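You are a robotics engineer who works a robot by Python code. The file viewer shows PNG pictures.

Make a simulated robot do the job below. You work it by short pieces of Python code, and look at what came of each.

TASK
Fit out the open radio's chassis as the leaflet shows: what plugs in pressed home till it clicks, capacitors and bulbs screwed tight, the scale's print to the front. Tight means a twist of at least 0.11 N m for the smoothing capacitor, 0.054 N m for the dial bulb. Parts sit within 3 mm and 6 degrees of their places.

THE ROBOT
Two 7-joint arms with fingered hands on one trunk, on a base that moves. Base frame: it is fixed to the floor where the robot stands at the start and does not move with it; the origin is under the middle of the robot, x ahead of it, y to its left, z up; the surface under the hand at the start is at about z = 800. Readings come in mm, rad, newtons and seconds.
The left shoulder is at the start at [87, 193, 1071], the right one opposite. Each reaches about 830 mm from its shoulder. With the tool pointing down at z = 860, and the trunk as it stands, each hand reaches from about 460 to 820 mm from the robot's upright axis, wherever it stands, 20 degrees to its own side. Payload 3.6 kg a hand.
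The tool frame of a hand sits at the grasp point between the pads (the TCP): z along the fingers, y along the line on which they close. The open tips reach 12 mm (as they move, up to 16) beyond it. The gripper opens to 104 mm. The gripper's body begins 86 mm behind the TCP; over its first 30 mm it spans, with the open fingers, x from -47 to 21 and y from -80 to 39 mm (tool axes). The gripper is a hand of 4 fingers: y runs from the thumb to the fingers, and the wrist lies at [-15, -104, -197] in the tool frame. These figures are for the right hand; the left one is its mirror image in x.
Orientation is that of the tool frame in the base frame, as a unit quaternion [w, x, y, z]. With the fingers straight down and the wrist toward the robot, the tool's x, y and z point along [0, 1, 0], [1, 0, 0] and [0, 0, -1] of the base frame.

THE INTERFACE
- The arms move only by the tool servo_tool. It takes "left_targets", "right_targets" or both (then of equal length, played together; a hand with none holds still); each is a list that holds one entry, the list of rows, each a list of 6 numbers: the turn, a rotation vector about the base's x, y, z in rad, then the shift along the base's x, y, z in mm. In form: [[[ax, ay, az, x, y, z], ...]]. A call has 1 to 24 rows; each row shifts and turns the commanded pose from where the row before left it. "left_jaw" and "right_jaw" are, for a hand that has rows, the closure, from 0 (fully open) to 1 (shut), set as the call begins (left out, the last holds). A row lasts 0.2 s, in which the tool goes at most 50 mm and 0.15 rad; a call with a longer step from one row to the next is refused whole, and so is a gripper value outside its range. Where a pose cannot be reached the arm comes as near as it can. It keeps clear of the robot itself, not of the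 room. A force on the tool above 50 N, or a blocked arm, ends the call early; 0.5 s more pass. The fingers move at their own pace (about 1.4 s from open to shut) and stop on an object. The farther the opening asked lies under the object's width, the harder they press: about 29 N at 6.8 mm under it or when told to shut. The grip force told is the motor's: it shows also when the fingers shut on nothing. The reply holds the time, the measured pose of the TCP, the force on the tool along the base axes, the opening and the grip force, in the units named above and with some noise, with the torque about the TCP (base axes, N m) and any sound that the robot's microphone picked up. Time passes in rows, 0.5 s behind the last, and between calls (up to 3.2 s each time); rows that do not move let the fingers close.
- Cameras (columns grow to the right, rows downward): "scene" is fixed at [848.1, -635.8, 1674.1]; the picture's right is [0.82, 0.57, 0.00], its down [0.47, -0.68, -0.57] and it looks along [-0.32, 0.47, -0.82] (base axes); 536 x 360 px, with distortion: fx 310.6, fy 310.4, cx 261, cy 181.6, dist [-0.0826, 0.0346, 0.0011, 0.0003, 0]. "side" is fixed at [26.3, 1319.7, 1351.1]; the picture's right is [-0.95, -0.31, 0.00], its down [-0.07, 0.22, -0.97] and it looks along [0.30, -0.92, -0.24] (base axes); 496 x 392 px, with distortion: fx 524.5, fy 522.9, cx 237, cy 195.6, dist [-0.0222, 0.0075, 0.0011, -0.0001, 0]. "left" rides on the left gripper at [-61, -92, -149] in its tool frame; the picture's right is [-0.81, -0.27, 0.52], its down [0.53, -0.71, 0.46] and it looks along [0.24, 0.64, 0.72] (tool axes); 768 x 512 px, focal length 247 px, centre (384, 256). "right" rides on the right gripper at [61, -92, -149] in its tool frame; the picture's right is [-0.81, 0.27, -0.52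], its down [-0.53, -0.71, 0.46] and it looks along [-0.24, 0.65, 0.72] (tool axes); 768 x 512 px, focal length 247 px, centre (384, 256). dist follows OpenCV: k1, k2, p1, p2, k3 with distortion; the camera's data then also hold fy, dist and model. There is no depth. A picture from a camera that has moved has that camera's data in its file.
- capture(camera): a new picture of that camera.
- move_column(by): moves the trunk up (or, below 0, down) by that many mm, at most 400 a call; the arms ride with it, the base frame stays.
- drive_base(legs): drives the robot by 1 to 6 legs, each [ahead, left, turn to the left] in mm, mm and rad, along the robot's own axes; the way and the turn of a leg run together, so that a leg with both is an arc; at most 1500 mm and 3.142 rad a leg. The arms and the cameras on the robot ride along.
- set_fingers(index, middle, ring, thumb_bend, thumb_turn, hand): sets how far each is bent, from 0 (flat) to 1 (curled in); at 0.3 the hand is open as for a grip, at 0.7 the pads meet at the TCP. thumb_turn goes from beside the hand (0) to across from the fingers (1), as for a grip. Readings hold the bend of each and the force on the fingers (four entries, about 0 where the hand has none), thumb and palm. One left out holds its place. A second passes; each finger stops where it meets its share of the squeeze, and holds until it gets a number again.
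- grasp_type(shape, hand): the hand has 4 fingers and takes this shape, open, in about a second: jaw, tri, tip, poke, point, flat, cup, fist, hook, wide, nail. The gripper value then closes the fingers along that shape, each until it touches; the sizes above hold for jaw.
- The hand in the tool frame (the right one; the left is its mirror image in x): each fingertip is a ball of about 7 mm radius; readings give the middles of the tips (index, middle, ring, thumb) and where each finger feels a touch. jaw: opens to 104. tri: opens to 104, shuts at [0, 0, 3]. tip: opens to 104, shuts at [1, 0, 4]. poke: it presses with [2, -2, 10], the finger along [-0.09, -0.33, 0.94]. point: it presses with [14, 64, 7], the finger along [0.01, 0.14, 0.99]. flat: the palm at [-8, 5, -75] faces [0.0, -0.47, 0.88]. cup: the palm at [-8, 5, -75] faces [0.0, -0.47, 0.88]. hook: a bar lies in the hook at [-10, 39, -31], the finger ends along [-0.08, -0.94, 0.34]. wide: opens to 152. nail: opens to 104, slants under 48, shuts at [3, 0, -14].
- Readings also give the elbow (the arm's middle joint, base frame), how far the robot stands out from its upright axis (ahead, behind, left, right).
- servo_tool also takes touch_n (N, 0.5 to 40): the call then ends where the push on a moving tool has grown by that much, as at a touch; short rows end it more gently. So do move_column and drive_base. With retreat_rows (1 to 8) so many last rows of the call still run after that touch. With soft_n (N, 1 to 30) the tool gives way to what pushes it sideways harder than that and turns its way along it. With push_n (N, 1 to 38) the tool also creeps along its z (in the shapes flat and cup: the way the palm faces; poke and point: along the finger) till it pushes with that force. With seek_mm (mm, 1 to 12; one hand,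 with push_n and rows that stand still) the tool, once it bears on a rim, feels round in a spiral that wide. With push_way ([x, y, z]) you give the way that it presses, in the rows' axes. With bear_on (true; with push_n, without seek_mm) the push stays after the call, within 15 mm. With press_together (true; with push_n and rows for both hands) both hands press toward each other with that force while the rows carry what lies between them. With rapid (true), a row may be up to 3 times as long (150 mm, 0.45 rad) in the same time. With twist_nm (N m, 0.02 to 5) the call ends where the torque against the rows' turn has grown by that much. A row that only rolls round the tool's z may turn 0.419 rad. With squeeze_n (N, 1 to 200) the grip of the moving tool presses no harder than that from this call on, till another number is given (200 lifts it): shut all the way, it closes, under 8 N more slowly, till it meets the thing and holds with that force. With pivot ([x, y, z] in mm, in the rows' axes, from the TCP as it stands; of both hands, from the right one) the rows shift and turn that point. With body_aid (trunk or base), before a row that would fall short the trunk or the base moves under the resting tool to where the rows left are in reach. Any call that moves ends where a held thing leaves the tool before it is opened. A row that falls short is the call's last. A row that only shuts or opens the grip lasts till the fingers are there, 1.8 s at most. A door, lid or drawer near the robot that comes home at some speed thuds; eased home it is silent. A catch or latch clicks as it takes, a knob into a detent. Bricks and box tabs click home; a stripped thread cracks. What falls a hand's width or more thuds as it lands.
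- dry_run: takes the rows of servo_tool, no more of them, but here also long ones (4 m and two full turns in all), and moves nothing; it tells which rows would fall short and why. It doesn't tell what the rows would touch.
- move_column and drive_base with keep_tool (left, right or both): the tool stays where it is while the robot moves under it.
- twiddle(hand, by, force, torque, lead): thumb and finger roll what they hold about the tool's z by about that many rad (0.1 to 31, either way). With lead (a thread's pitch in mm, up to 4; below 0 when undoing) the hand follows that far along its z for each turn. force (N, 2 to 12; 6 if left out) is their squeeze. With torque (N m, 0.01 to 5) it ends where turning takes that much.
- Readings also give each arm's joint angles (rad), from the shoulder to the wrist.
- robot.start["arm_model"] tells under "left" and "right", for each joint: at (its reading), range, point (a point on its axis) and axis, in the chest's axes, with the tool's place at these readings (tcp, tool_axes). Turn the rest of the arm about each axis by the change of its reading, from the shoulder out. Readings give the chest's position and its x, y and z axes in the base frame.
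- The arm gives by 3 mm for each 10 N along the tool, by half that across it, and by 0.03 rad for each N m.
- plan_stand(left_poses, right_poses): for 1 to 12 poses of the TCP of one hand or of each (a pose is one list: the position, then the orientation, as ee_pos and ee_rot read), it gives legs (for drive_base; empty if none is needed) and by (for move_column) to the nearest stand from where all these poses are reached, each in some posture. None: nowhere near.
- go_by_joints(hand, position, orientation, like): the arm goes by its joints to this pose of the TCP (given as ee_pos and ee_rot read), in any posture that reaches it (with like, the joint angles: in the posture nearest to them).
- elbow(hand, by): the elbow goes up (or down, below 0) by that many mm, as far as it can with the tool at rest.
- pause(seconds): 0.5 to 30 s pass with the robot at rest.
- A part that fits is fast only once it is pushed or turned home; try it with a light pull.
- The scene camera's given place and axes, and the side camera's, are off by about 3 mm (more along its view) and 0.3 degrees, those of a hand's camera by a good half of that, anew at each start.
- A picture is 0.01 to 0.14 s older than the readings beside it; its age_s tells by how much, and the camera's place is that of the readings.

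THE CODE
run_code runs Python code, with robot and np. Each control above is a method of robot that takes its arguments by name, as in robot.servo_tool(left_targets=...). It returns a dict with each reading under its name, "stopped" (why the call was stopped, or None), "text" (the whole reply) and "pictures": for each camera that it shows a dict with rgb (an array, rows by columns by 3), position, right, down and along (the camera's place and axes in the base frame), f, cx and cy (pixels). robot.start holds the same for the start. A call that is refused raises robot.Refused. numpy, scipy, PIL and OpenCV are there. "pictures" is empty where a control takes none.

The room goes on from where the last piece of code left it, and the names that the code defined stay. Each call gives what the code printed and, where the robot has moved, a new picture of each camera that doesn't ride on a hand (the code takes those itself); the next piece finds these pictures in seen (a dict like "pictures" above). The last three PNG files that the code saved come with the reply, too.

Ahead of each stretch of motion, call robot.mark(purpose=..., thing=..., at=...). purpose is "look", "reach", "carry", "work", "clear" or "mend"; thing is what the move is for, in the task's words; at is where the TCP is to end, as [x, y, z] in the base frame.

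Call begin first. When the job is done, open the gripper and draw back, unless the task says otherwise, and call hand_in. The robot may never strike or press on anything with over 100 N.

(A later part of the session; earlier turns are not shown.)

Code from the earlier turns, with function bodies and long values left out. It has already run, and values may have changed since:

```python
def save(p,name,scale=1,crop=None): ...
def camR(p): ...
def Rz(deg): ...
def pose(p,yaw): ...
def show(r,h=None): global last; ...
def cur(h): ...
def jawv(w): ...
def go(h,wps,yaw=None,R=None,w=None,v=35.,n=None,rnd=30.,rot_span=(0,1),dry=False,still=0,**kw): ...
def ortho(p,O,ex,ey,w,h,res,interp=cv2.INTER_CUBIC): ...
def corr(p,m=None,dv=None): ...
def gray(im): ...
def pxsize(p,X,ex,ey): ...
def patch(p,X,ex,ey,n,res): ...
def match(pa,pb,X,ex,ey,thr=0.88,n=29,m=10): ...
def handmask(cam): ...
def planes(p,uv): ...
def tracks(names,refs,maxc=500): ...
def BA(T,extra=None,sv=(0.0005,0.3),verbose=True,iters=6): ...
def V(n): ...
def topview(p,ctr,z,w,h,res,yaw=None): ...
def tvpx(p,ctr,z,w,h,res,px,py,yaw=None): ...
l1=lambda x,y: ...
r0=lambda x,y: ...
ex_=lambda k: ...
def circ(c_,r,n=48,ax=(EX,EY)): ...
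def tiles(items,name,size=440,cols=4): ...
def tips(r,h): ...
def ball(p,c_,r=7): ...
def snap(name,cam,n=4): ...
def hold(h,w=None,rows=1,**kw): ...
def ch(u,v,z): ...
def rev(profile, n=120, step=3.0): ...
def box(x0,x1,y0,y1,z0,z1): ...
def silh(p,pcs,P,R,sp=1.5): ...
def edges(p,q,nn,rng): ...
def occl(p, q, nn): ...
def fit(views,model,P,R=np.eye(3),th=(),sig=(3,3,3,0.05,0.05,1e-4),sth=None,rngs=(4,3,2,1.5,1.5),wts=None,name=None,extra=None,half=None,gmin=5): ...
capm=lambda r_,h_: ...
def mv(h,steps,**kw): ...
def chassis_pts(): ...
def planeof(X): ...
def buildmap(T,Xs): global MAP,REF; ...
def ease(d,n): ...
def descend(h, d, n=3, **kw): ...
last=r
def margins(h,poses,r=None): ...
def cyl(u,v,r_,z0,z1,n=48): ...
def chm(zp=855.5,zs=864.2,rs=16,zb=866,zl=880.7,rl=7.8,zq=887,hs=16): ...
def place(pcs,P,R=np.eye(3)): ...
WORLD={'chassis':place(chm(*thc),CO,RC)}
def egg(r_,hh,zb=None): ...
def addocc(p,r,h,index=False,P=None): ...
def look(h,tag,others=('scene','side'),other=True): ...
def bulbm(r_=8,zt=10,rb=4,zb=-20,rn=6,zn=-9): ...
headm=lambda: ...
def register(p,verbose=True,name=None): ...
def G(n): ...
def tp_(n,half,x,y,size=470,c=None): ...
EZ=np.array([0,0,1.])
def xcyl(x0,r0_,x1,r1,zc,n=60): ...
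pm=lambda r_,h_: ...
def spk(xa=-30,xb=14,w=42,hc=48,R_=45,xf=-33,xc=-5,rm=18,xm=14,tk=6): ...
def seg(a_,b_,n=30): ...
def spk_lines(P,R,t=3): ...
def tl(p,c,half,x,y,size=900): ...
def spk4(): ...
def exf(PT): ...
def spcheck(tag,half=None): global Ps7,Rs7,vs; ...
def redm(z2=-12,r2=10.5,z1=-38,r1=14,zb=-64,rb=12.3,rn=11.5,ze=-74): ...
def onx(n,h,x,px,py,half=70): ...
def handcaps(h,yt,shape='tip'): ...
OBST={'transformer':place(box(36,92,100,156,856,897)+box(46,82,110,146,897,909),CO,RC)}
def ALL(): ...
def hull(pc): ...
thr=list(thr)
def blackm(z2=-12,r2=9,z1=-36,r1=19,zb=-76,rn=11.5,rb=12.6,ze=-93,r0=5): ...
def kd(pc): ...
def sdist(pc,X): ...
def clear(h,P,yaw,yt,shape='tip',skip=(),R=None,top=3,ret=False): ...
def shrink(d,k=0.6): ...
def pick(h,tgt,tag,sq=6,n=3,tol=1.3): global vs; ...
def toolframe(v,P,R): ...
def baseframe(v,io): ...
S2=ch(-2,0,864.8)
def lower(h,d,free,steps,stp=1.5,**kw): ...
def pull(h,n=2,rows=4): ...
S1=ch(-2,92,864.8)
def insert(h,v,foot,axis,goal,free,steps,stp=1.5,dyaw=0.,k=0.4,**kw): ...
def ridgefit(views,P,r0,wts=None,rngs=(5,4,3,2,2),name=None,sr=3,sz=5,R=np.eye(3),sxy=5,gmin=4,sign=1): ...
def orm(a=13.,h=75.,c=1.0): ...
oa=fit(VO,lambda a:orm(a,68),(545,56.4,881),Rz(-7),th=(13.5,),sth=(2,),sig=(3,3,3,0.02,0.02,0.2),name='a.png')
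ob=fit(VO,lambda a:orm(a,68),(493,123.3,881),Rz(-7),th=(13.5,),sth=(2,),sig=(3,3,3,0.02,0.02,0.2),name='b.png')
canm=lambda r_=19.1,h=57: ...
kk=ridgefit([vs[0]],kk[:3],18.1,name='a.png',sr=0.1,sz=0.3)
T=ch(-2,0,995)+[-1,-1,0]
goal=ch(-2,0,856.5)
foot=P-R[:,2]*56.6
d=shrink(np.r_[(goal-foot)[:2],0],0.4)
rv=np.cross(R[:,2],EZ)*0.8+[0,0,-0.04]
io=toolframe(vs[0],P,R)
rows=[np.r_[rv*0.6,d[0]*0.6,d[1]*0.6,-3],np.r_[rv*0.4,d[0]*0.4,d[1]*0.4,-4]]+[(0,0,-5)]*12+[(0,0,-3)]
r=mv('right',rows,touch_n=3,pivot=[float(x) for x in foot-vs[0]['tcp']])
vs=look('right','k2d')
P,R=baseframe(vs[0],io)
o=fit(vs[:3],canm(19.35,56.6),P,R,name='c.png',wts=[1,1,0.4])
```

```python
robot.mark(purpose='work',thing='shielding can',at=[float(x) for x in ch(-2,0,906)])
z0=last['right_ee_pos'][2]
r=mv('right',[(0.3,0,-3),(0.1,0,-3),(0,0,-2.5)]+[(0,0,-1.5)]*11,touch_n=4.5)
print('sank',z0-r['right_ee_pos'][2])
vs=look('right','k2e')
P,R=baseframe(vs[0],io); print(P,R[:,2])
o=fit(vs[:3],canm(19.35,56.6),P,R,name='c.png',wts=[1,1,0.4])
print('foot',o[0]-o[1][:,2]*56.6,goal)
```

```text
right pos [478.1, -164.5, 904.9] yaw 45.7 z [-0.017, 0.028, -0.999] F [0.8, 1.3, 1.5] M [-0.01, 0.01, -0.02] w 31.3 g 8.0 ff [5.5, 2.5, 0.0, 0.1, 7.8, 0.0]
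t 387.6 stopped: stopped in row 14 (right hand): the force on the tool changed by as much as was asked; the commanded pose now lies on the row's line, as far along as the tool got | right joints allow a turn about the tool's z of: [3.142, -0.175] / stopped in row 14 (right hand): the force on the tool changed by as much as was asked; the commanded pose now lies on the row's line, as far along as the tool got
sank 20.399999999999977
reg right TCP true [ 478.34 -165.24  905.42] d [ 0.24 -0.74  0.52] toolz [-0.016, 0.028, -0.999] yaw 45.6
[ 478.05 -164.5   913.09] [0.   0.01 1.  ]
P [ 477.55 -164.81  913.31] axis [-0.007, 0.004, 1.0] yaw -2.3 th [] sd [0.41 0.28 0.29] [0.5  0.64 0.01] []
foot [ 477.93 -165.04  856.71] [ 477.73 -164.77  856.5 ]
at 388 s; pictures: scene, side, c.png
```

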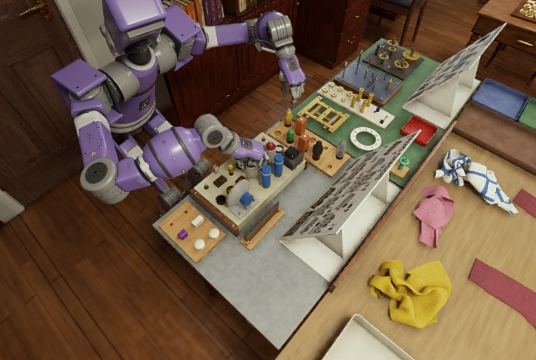

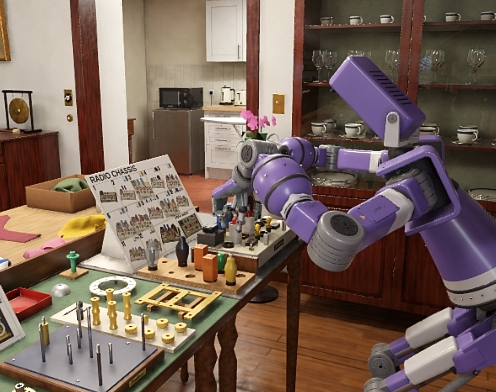

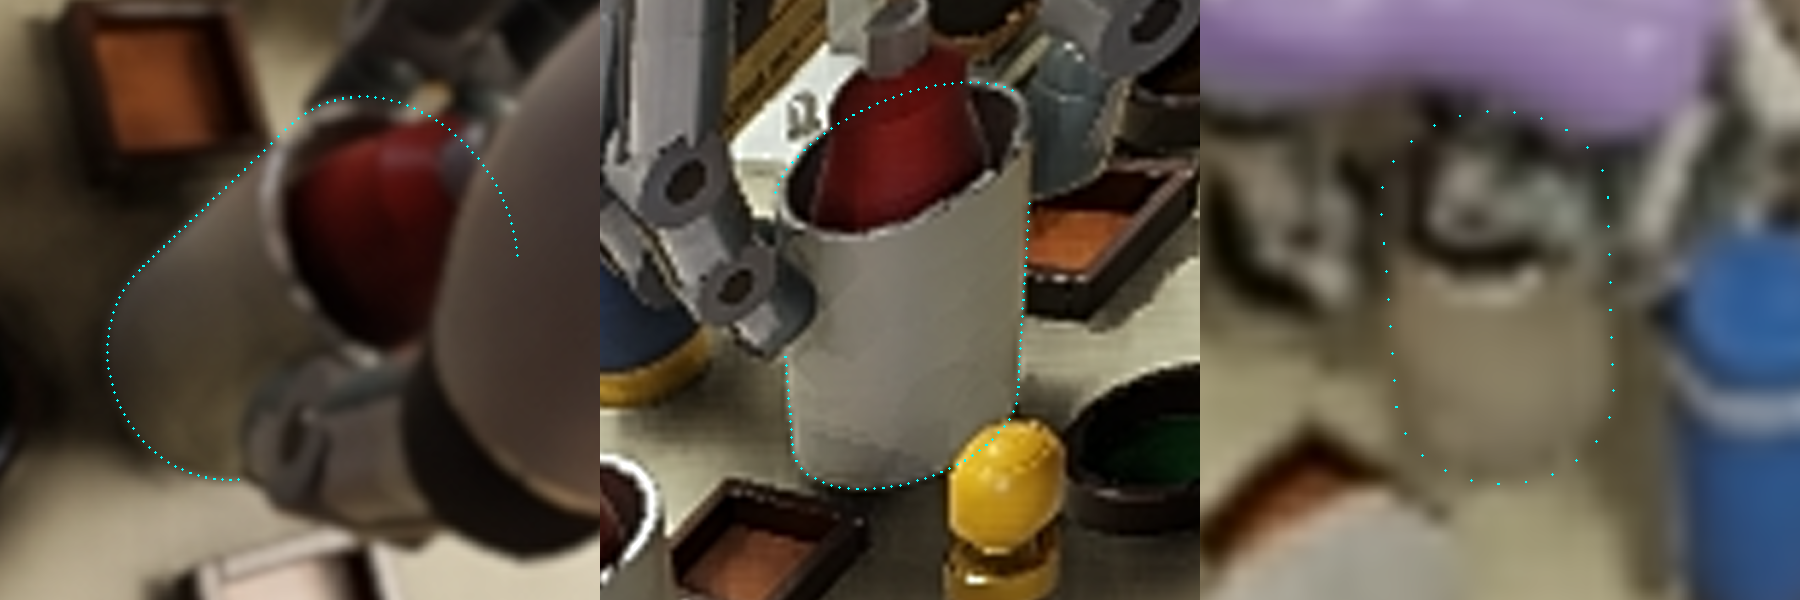

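```python
robot.mark(purpose='clear',thing='shielding can',at=[400,-390,965])
r=hold('right',w=45)
WORLD['can2']=cyl(*ch(-2,0,0)[:2],19.2,856.5,913.2)
P,_=cur('right')
r=go('right',[P+[0,0,75],(430,-280,985),(400,-390,965)],yaw=25,rnd=28,v=36,rot_span=(0.25,1))
vs=look('left','o0')
it=[]
for c in [(434,130,860),(486,63,845),(604,49,860),(671,102,860)]:
    for p in [vs[0],G('v0h'),G('r2ah'),G('r1ah')]:
        c=np.array(c,float); d=(c-p['position'])@camR(p)[2]
        it.append((p,c,65*p['f']/max(d,60),None))
tiles(it,'a.png',400,4); save(vs[0],'b.png',2); save(vs[1],'c.png',2)
```

```text
right pos [477.9, -164.6, 904.5] yaw 45.7 z [-0.017, 0.028, -0.999] F [-0.5, -0.9, 0.8] M [0.03, -0.04, 0.01] w 44.3 g 0.1 ff [0.0, 0.0, 0.9, 0.1, 0.0, 0.0]
t 389.1 stopped: None | right joints allow a turn about the tool's z of: [3.142, -0.175]
right pos [399.8, -391.8, 965.2] yaw 25.0 z [0.008, 0.005, -1.0] F [0.2, -0.9, -1.1] M [0.01, -0.01, 0.01] w 44.1 g 0.0 ff [0.0, 0.0, 0.0, 0.0, 0.0, 0.0]
t 391.8 stopped: None | right joints allow a turn about the tool's z of: [5.934, -0.175]
reg left TCP true [440.57 110.07 963.36] d [ 1.67  0.97 -0.84] toolz [0.001, -0.008, -1.0] yaw -24.9
at 392 s; pictures: scene, side, a.png, b.png, c.png
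```

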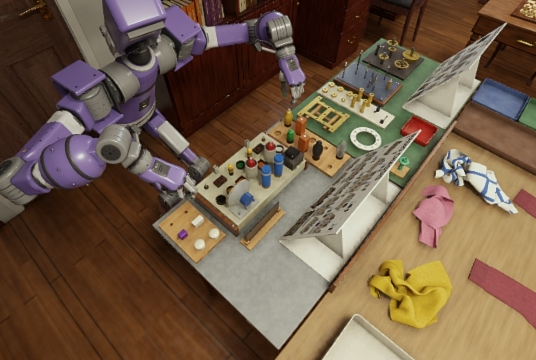

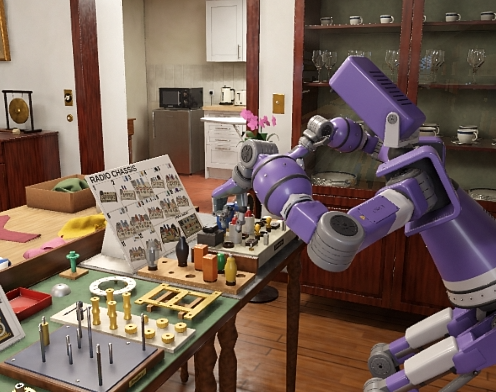

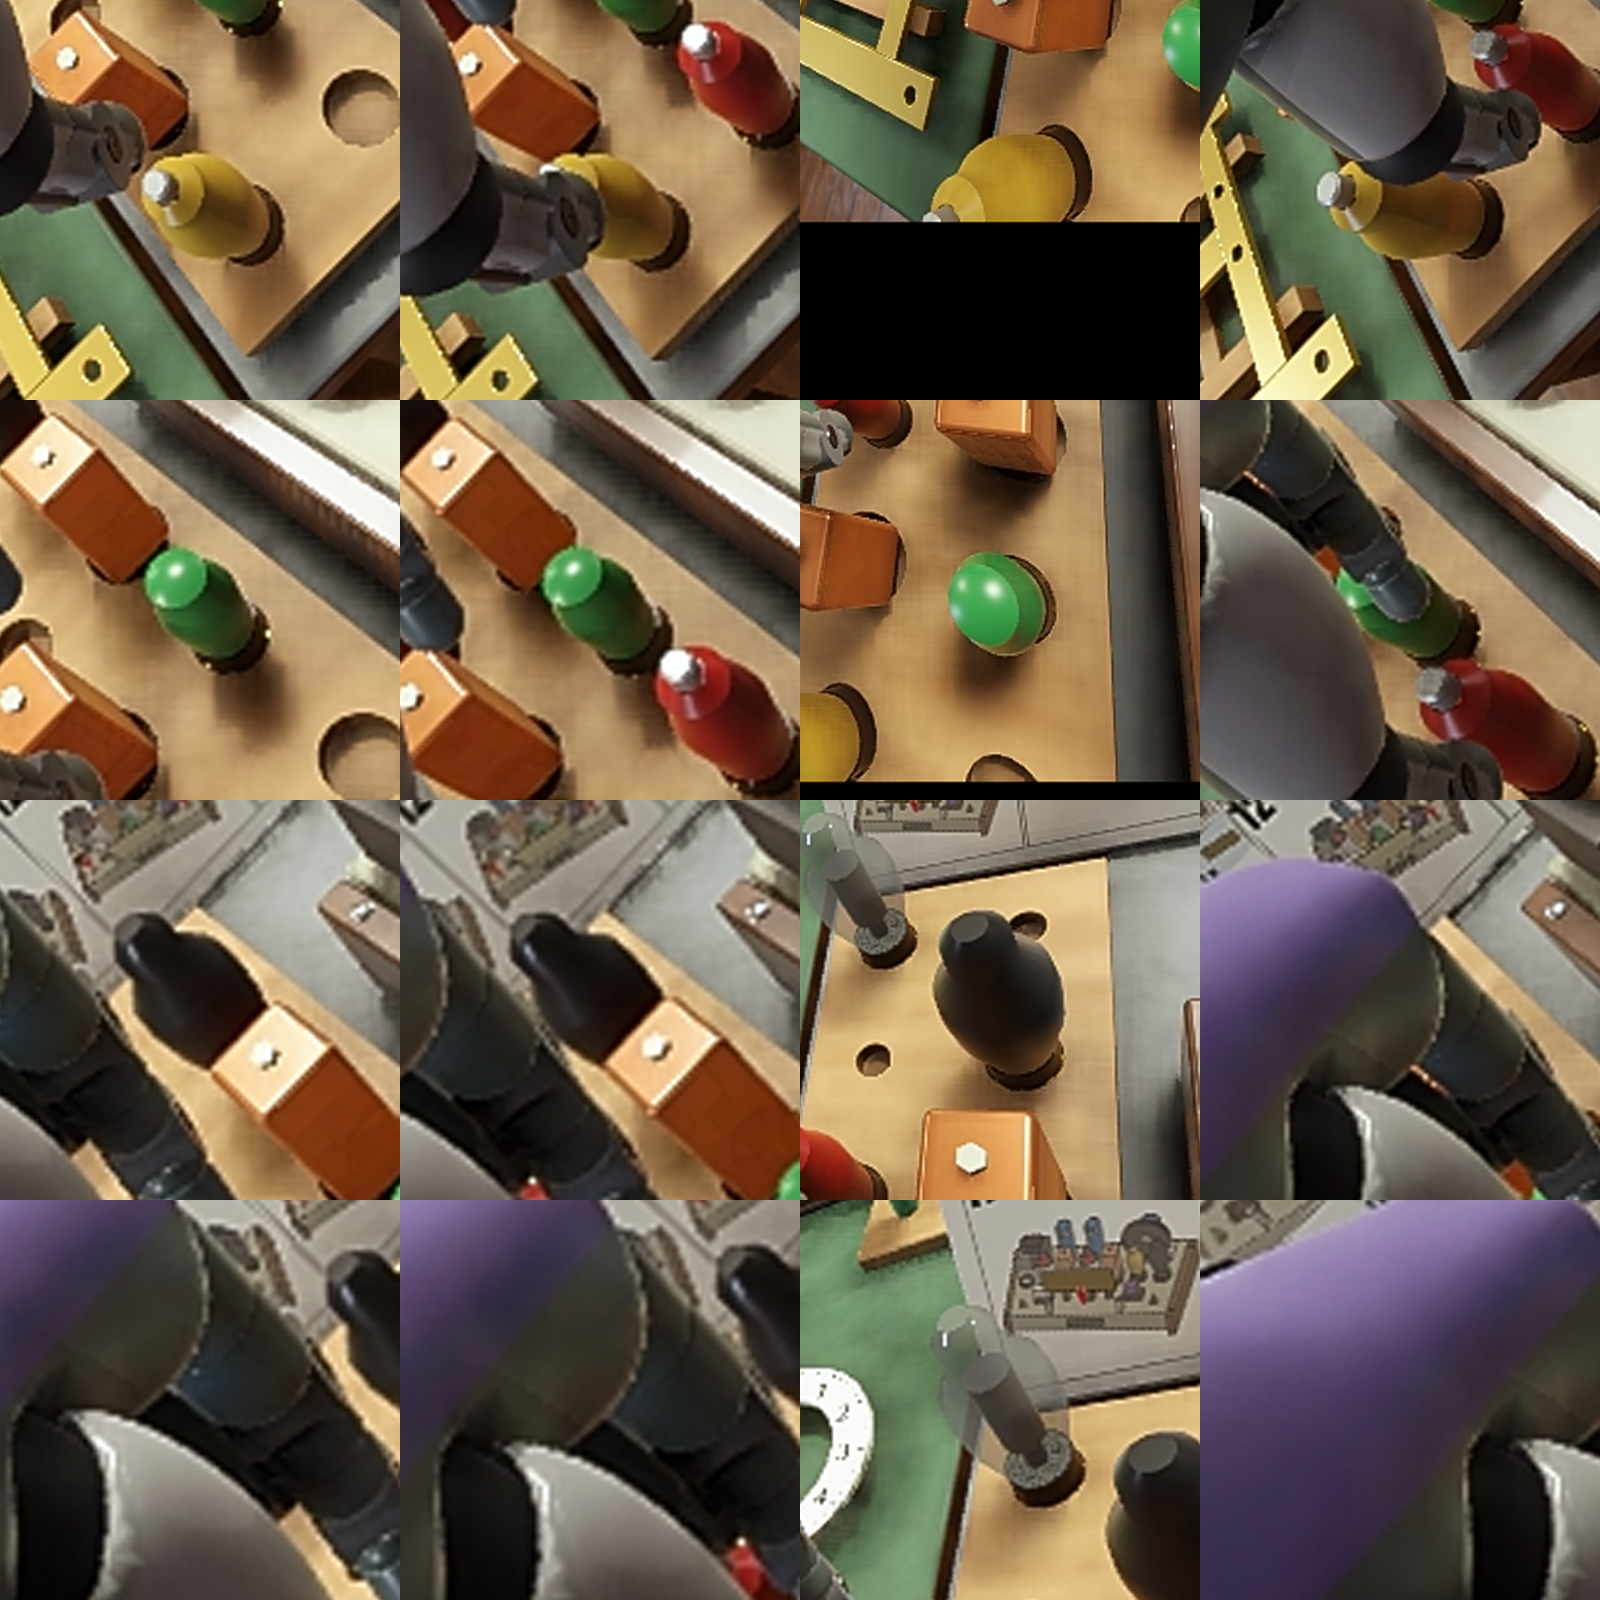

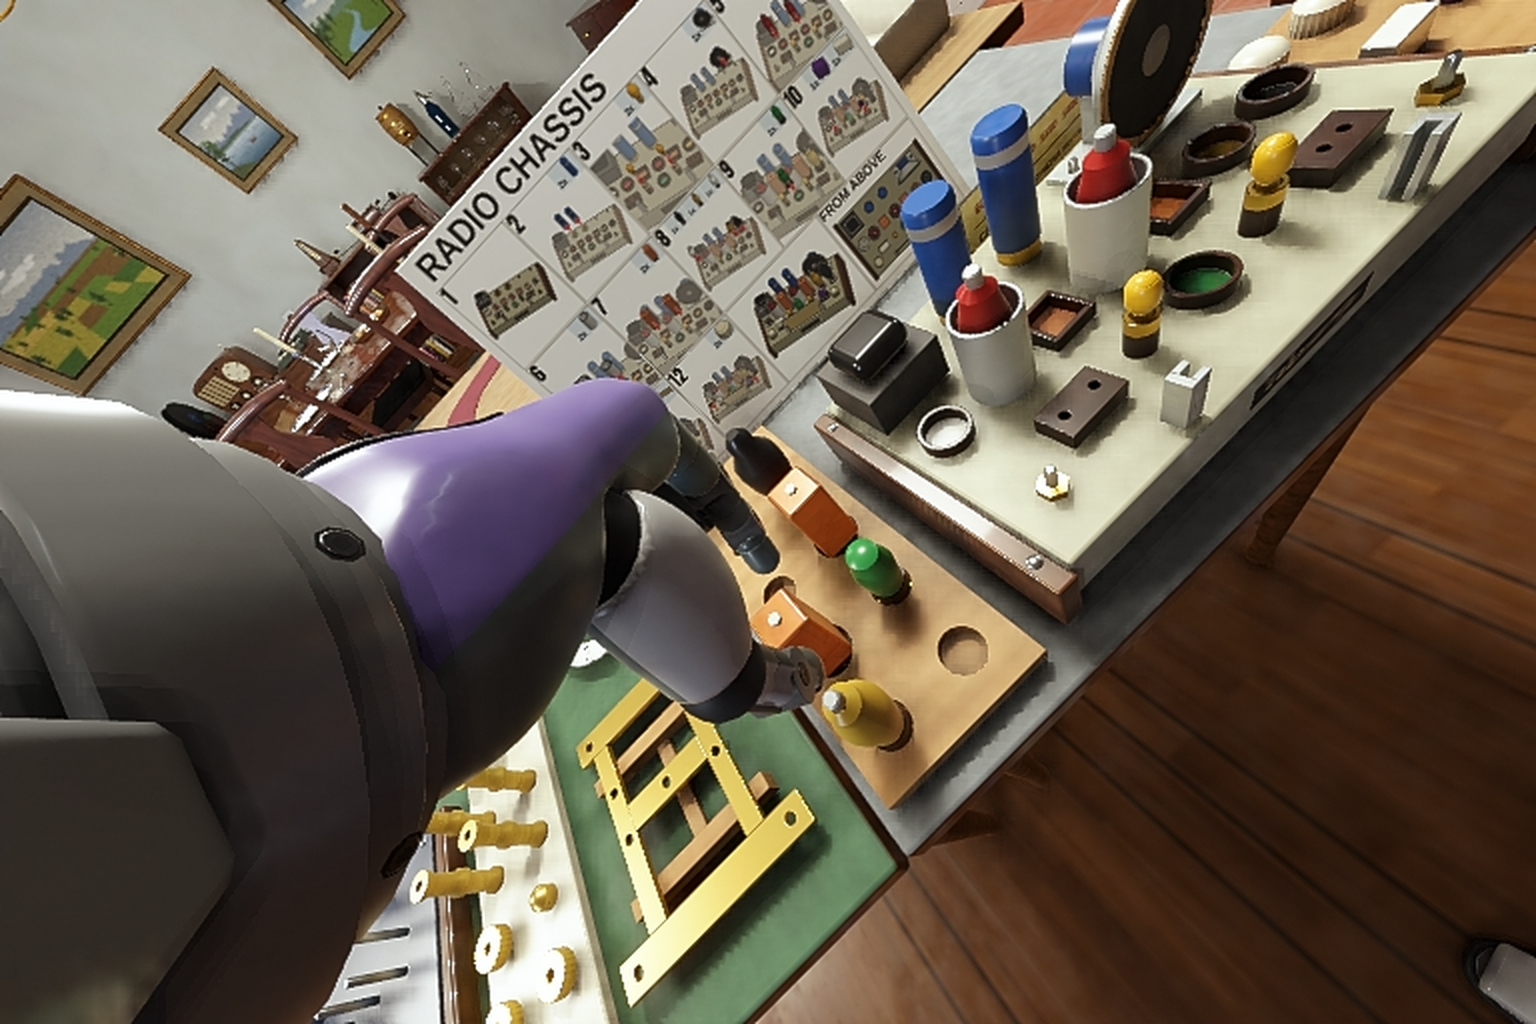

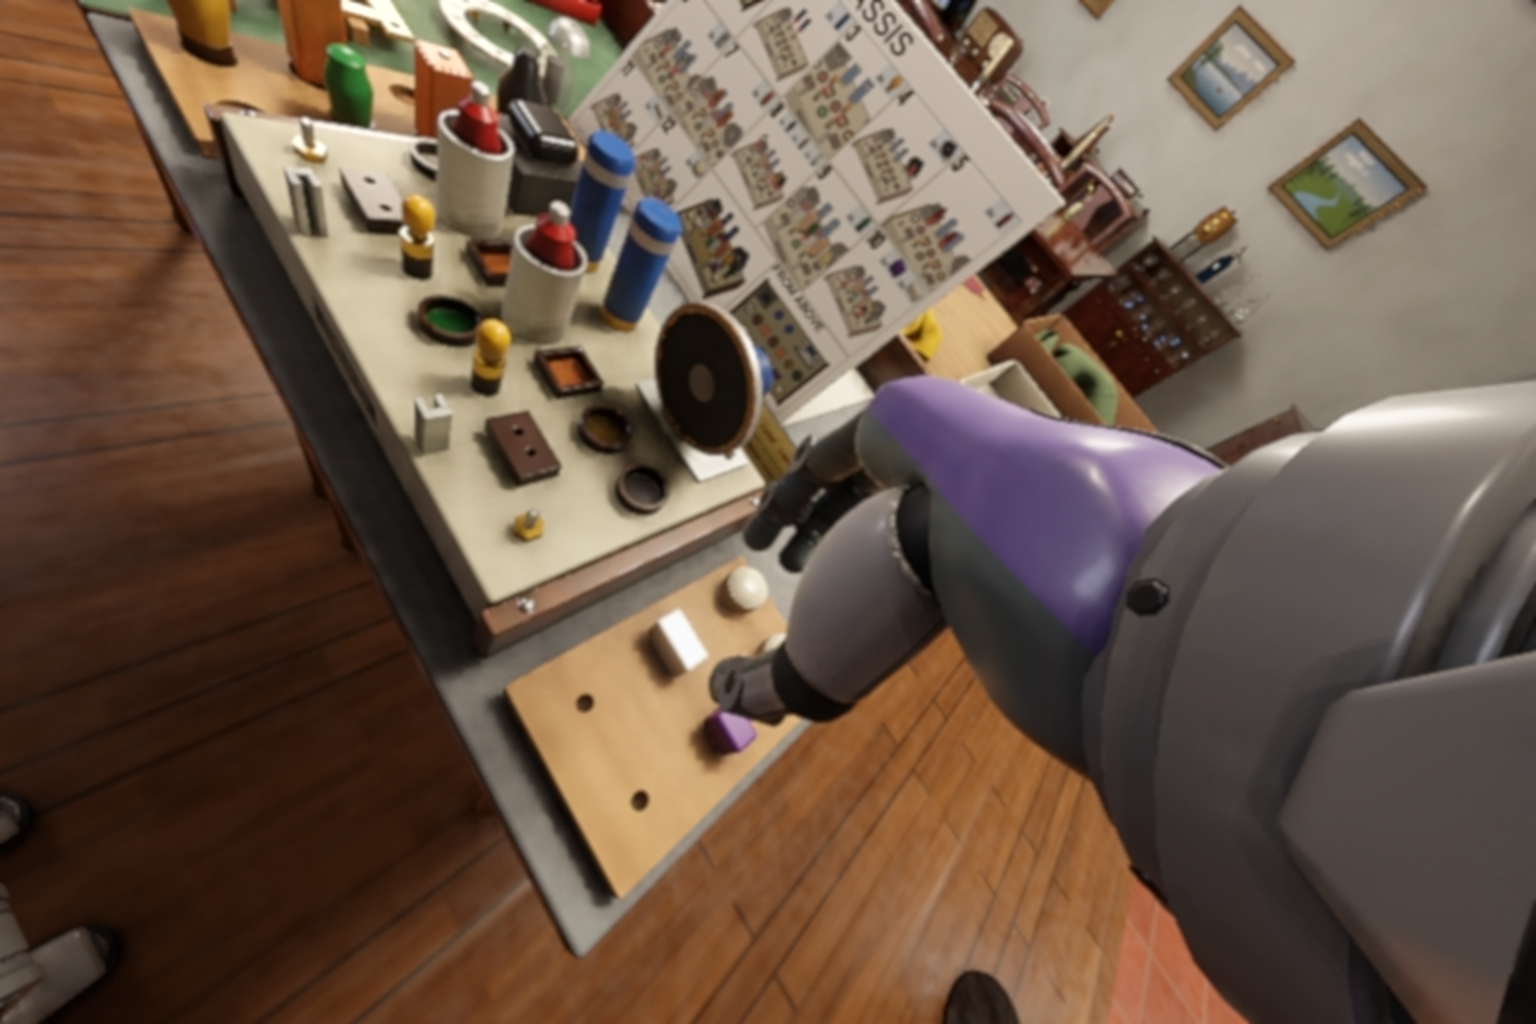

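```python
def grnm(z2=-7,r2=10.5,z1=-33,r1=14,zb=-52,rn=11.5,rb=12.4,ze=-57):
    return rev([(0,1),(z2*0.15,r2*0.42),(z2*0.5,r2*0.78),(z2,r2)],40)+rev([(z2,r2),((z1+z2)/2,(r1+r2)/2+0.35),(z1,r1),((z1+zb)/2,(r1+rn)/2+0.3),(zb,rn)],60)+rev([(zb,rb),(ze,rb)],60)
def blkm(r0=4.5,z2=-6,r2=9.5,z3=-20,r3=11,z1=-36,r1=19,zb=-76,rn=11.5,rb=12.4,ze=-85):
    return rev([(0,r0),(z2,r2),(z3,r3)],50)+rev([(z3,r3),((z3+z1)/2,(r3+r1)/2+1.0),(z1,r1),(z1*0.67+zb*0.33,r1*0.67+rn*0.33+0.9),(z1*0.33+zb*0.67,r1*0.33+rn*0.67+0.7),(zb,rn)],60)+rev([(zb,rb),(ze,rb)],60)
o0=vs[0]
print(thr)
yl=fit([o0,G('r1ah'),G('r2ah'),vs[1]],lambda z2,r2,z1,r1,zb:redm(z2,r2,z1,r1,zb,ze=-81),(434,130.2,895),th=(-13,10.5,-42,16,-72),sth=(2,1,4,2,3),sig=(3,3,3,0.02,0.02,1e-4),name='a.png',wts=[1,1,0.5,0.5])
gr=fit([o0,G('r2ah'),vs[1],G('r2b2h')],lambda z2,r2,z1,r1,zb:grnm(z2,r2,z1,r1,zb),(486,63,870),th=(-7,10.5,-30,14,-50),sth=(2,1,4,2,3),sig=(3,3,3,0.02,0.02,1e-4),name='b.png',wts=[1,1,0.5,0.5])
bk=fit([G('r2ah'),G('r2b2h'),o0,vs[2]],blkm,(604.3,49.3,899),th=(4.5,-6,9.5,-20,11,-36,19,-76),sth=(1,2,1,3,1.5,4,2,3),sig=(3,3,3,0.02,0.02,1e-4),name='c.png',wts=[1,1,0.7,0.5])
```

```text
[np.float64(-12.127488243624938), np.float64(10.189735545161247), np.float64(-36.49911524888469), np.float64(13.800048881052263), np.float64(-65.47878250178077), 12.36, np.float64(10.829017396131382)]
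P [434.1  131.42 893.98] axis [0.018, 0.018, 1.0] yaw -0.0 th [-12.09   9.88 -36.44  16.02 -72.31] sd [0.22 0.18 0.31] [0.2  0.22 0.01] [0.57 0.27 0.79 0.12 1.97]
P [485.52  64.35 870.17] axis [0.0, 0.032, 0.999] yaw -0.0 th [ -3.64   9.68 -22.02  13.82 -49.04] sd [0.12 0.18 0.97] [0.29 0.29 0.01] [1.16 0.29 1.07 0.07 2.54]
P [604.64  49.2  900.76] axis [0.029, 0.002, 1.0] yaw -0.0 th [  5.24  -5.03   9.38 -19.9   14.54 -35.55  18.65 -78.9 ] sd [0.6  0.17 0.87] [0.18 0.43 0.01] [0.72 0.81 0.23 1.31 0.4  0.82 0.11 1.4 ]
at 392 s; pictures: a.png, b.png, c.png
```

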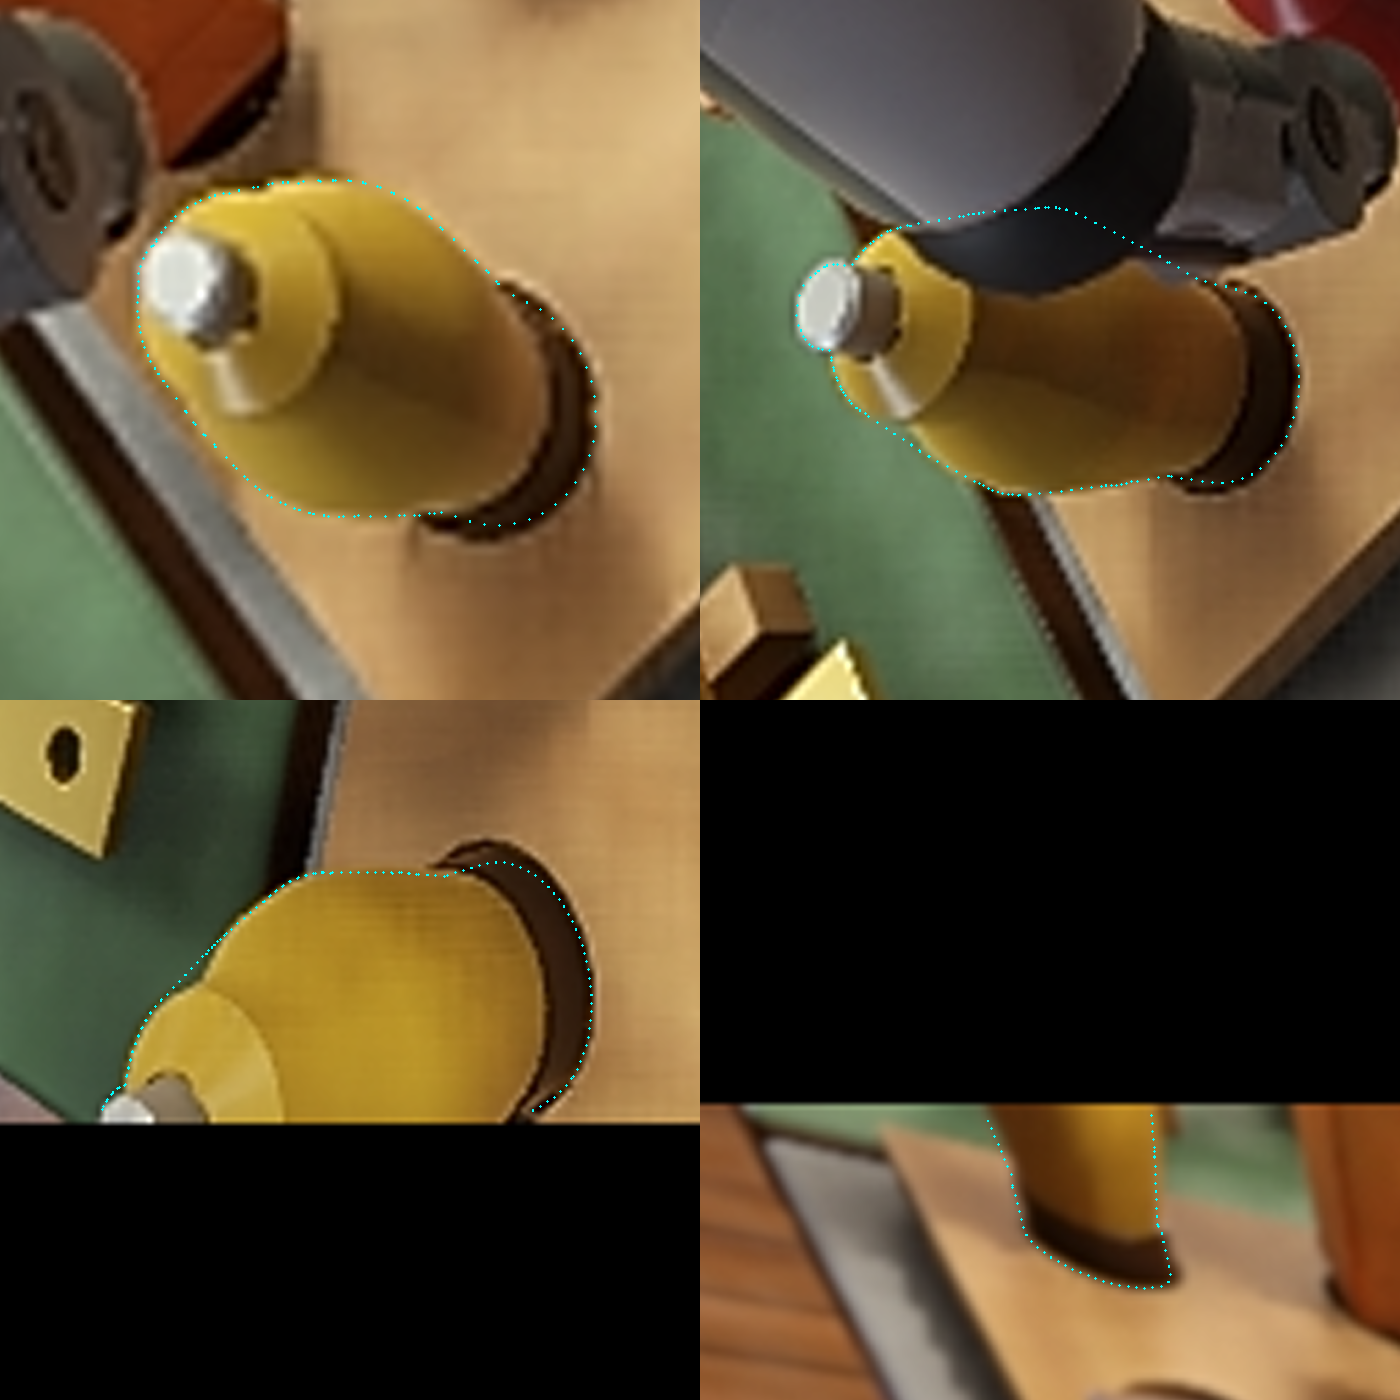

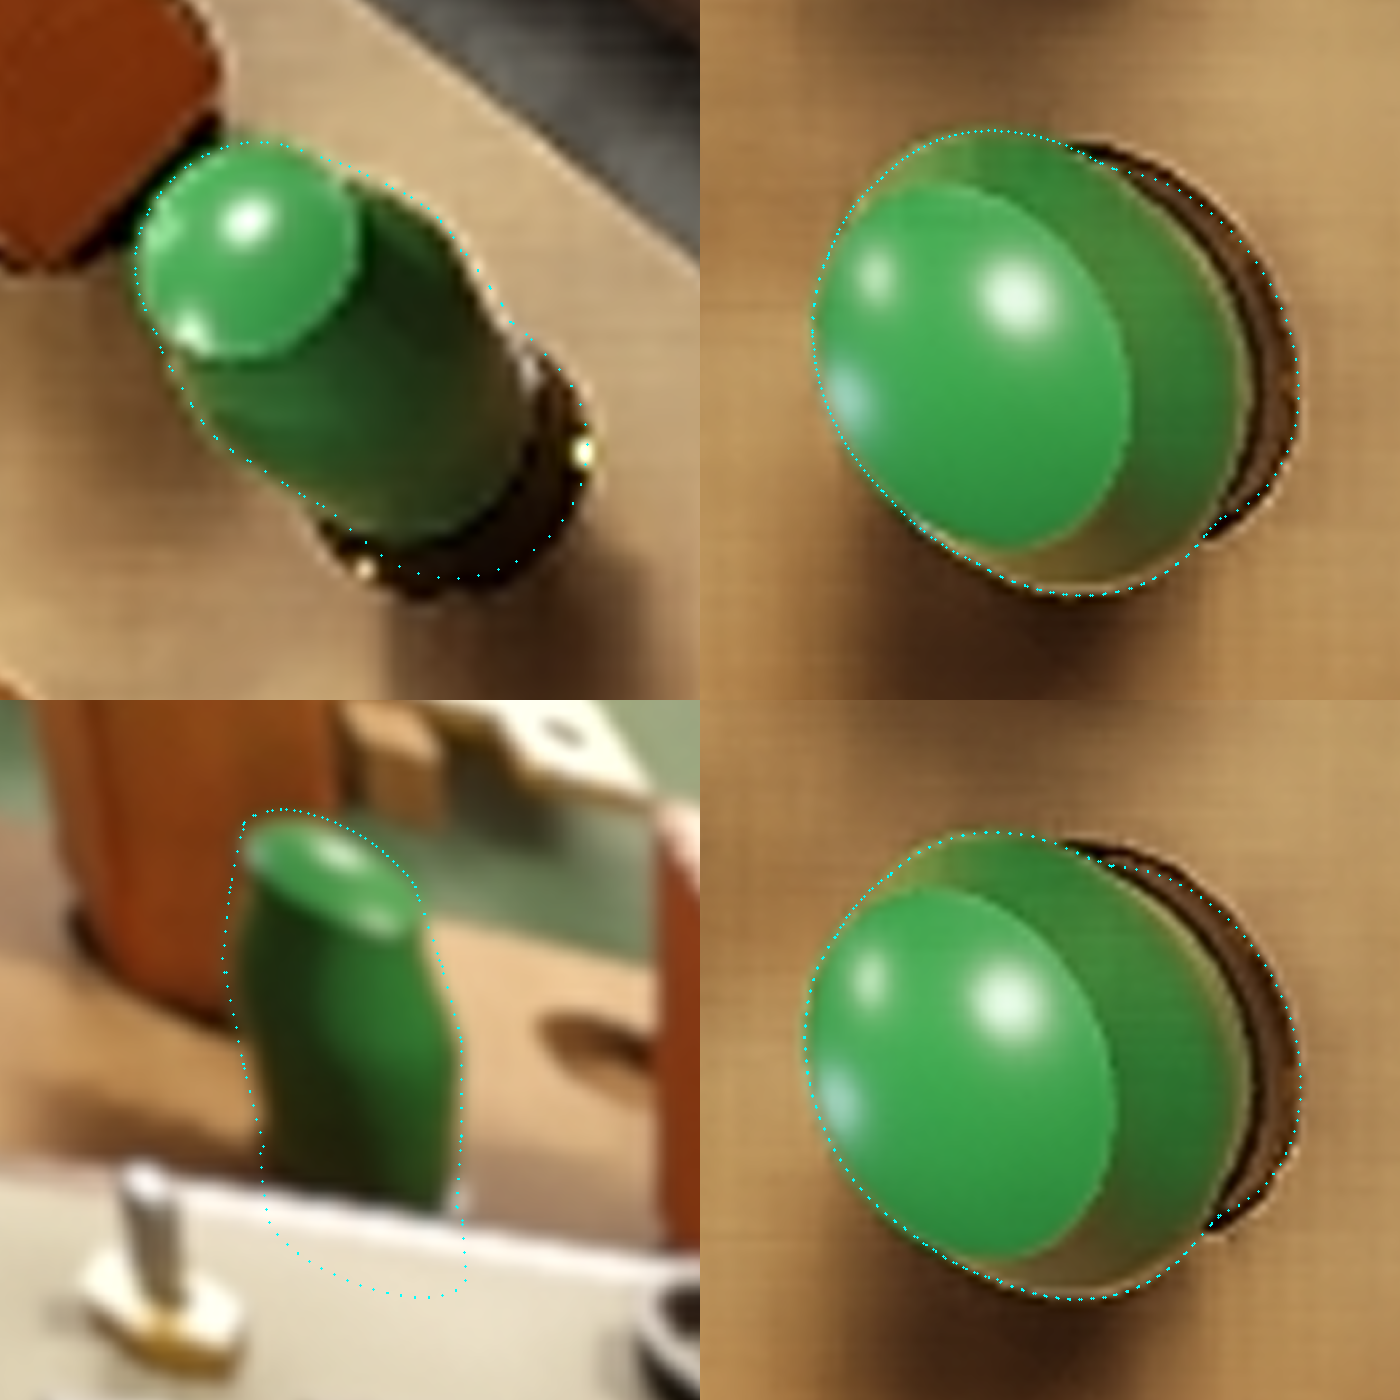

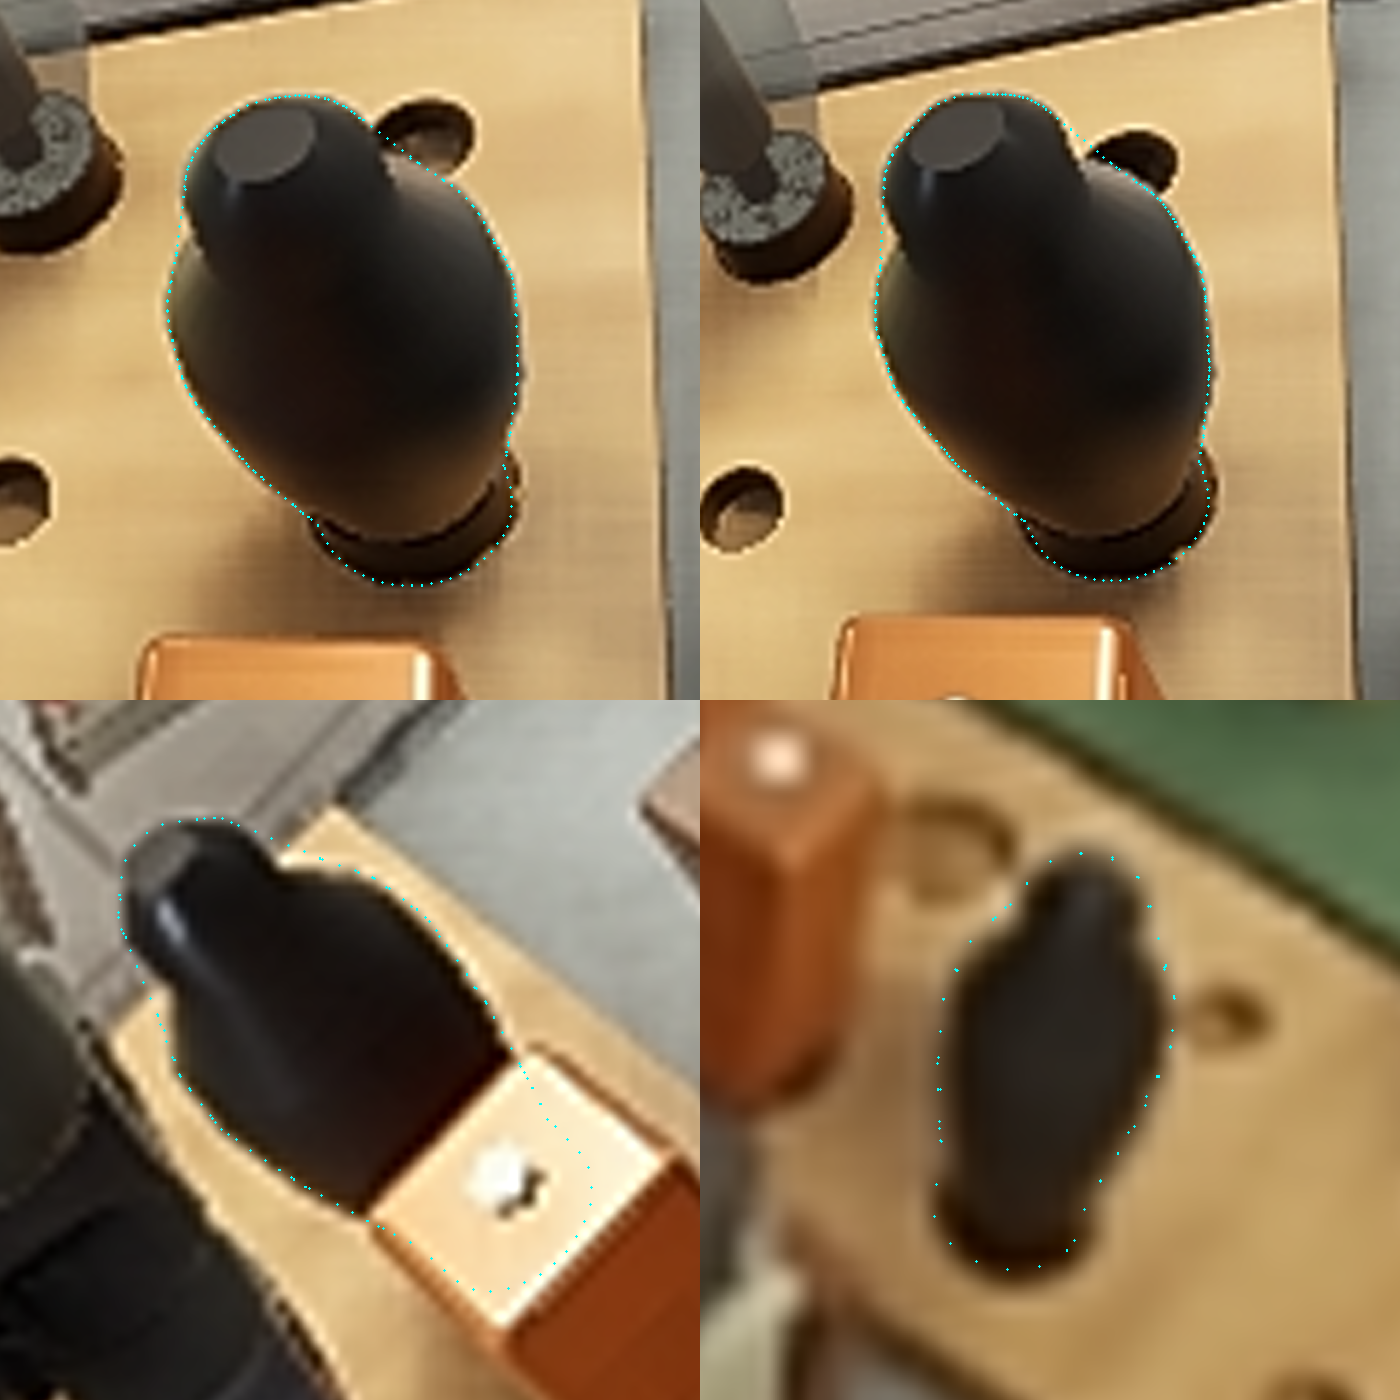

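```python
YEL=redm(*yl[2],ze=-89); GRN=grnm(*gr[2],ze=-65); BLK=blkm(*bk[2],ze=-95)
OBST['yel']=place(YEL,yl[0]); OBST['grn']=place(GRN,gr[0]); OBST['blk']=place(BLK,bk[0]); OBST['clr']=place(BLK,(671,102,900))
OBST['or1']=place(orm(14.3,68),oa[0],Rz(-7.3)); OBST['or2']=place(orm(14.3,68),ob[0],Rz(-7.3))
_hc=handcaps
def handcaps(h,yt,shape='tip'):
    pts,rad,nm=_hc(h,yt,shape)
    rad=rad+np.array([4. if (n=='ring' and shape!='jaw') or (n=='middle' and shape=='tip') else 0 for n in nm])
    return pts,rad,nm
for sh in('tri','tip'):
    print(sh)
    clear('left',(544.6,56.6,872),-7.3,27,sh,skip=('or1',))
    clear('left',(492.9,123.2,872),-7.3,27,sh,skip=('or2',))
    for v in(46,-46):
        clear('left',ch(-2,v,924),-7,26,sh)
margins('left',[(493,123,895,-7.3),(545,57,872,-7.3)]+[tuple(ch(-2,v,z).round())+(-7,) for v in (46,-46) for z in (1025,924)])
S1,S2
```

```text
tri
  yaw -7.3 yt 27 [(3.5, 'blk', 'middle'), (12.9, 'grn', 'thumb'), (36.9, 'or2', 'thumb')]
  yaw -7.3 yt 27 [(4.0, 'yel', 'thumb'), (30.1, 'or1', 'index'), (39.2, 'grn', 'index')]
  yaw -7 yt 26 [(3.2, 'cap1', 'middle'), (15.6, 'red1', 'ring'), (19.1, 'bulb1', 'thumb')]
  yaw -7 yt 26 [(5.7, 'spk', 'index'), (15.4, 'red2', 'ring'), (18.6, 'cap2', 'ring')]
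tip
  yaw -7.3 yt 27 [(2.3, 'blk', 'index'), (12.9, 'grn', 'thumb'), (36.9, 'or2', 'thumb')]
  yaw -7.3 yt 27 [(4.0, 'yel', 'thumb'), (37.3, 'or1', 'index'), (46.9, 'grn', 'thumb')]
  yaw -7 yt 26 [(6.0, 'cap1', 'index'), (15.6, 'red1', 'ring'), (19.1, 'bulb1', 'thumb')]
  yaw -7 yt 26 [(12.3, 'spk', 'index'), (15.4, 'red2', 'ring'), (18.6, 'cap2', 'ring')]
(493, 123, 895, -7.3) err 0 margin 0.61 [ 1.59  1.05 -0.74  1.9   1.06 -1.39  0.54]
(545, 57, 872, -7.3) err 0 margin 0.62 [ 1.7   0.81 -0.89  1.73  0.92 -1.39  0.59]
(np.float64(483.0), np.float64(-119.0), np.float64(1025.0), -7) err 0 margin 0.44 [ 2.41  0.51 -1.37  1.78  1.25 -1.57  1.12]
(np.float64(483.0), np.float64(-119.0), np.float64(924.0), -7) err 0 margin 0.52 [ 2.19  0.55 -1.42  1.9   1.03 -1.49  1.21]
(np.float64(472.0), np.float64(-210.0), np.float64(1025.0), -7) err 0 margin 0.44 [ 2.47  0.26 -1.44  1.64  1.26 -1.56  1.26]
(np.float64(472.0), np.float64(-210.0), np.float64(924.0), -7) err 0 margin 0.43 [ 2.19  0.28 -1.42  1.76  0.98 -1.57  1.32]
at 392 s; pictures: none, as the robot has not moved
```

```python
robot.mark(purpose='reach',thing='orange IF can',at=[493,123,875])
r=robot.grasp_type(shape='tri',hand='left'); show(r,'left')
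r=go('left',[(491.5,122.4,945),(491.5,122.4,899)],yaw=-7.3,w=38,rnd=25,v=18,rot_span=(0,0.7),squeeze_n=8)
vs=look('left','o1a',others=('scene',),other=False)
ORM=orm(14.3,68)
ob2=fit([vs[0],G('r2ah'),G('v0h')],ORM,ob[0],Rz(-7.3),sig=(2,2,1,0.005,0.005,0.05),name='a.png')
print(ob2[0]-vs[0]['tcp'], r['left_fingertips'])
```

```text
left pos [439.0, 109.1, 964.2] yaw -24.9 z [0.0, -0.004, -1.0] F [-0.5, -0.7, -0.1] M [0.02, -0.02, -0.02] w 102.0 g 0.0 ff [0.1, 0.0, 0.0, 0.0, 0.0, 0.0]
t 392.7 stopped: None | 
left pos [491.7, 121.9, 898.3] yaw -7.2 z [0.003, -0.003, -1.0] F [-0.5, 0.8, -0.1] M [0.01, 0.0, 0.02] w 37.5 g 0.0 ff [0.0, 0.0, 0.1, 0.0, 0.0, 0.0]
t 394.7 stopped: None | left joints allow a turn about the tool's z of: [2.967, -2.967]
reg left TCP true [492.97 123.47 896.82] d [ 1.27  1.57 -1.48] toolz [0.006, -0.005, -1.0] yaw -7.3
P [492.77 123.58 880.8 ] axis [-0.008, -0.001, 1.0] yaw -7.8 th [] sd [0.09 0.15 0.21] [0.17 0.15 0.39] []
[ -0.2    0.11 -16.02] [[-7.7, 26.5, 4.0], [8.9, 26.1, 4.8], [24.5, -5.6, -56.2], [0.0, -27.2, 2.6]]
at 395 s; pictures: scene, side, a.png
```

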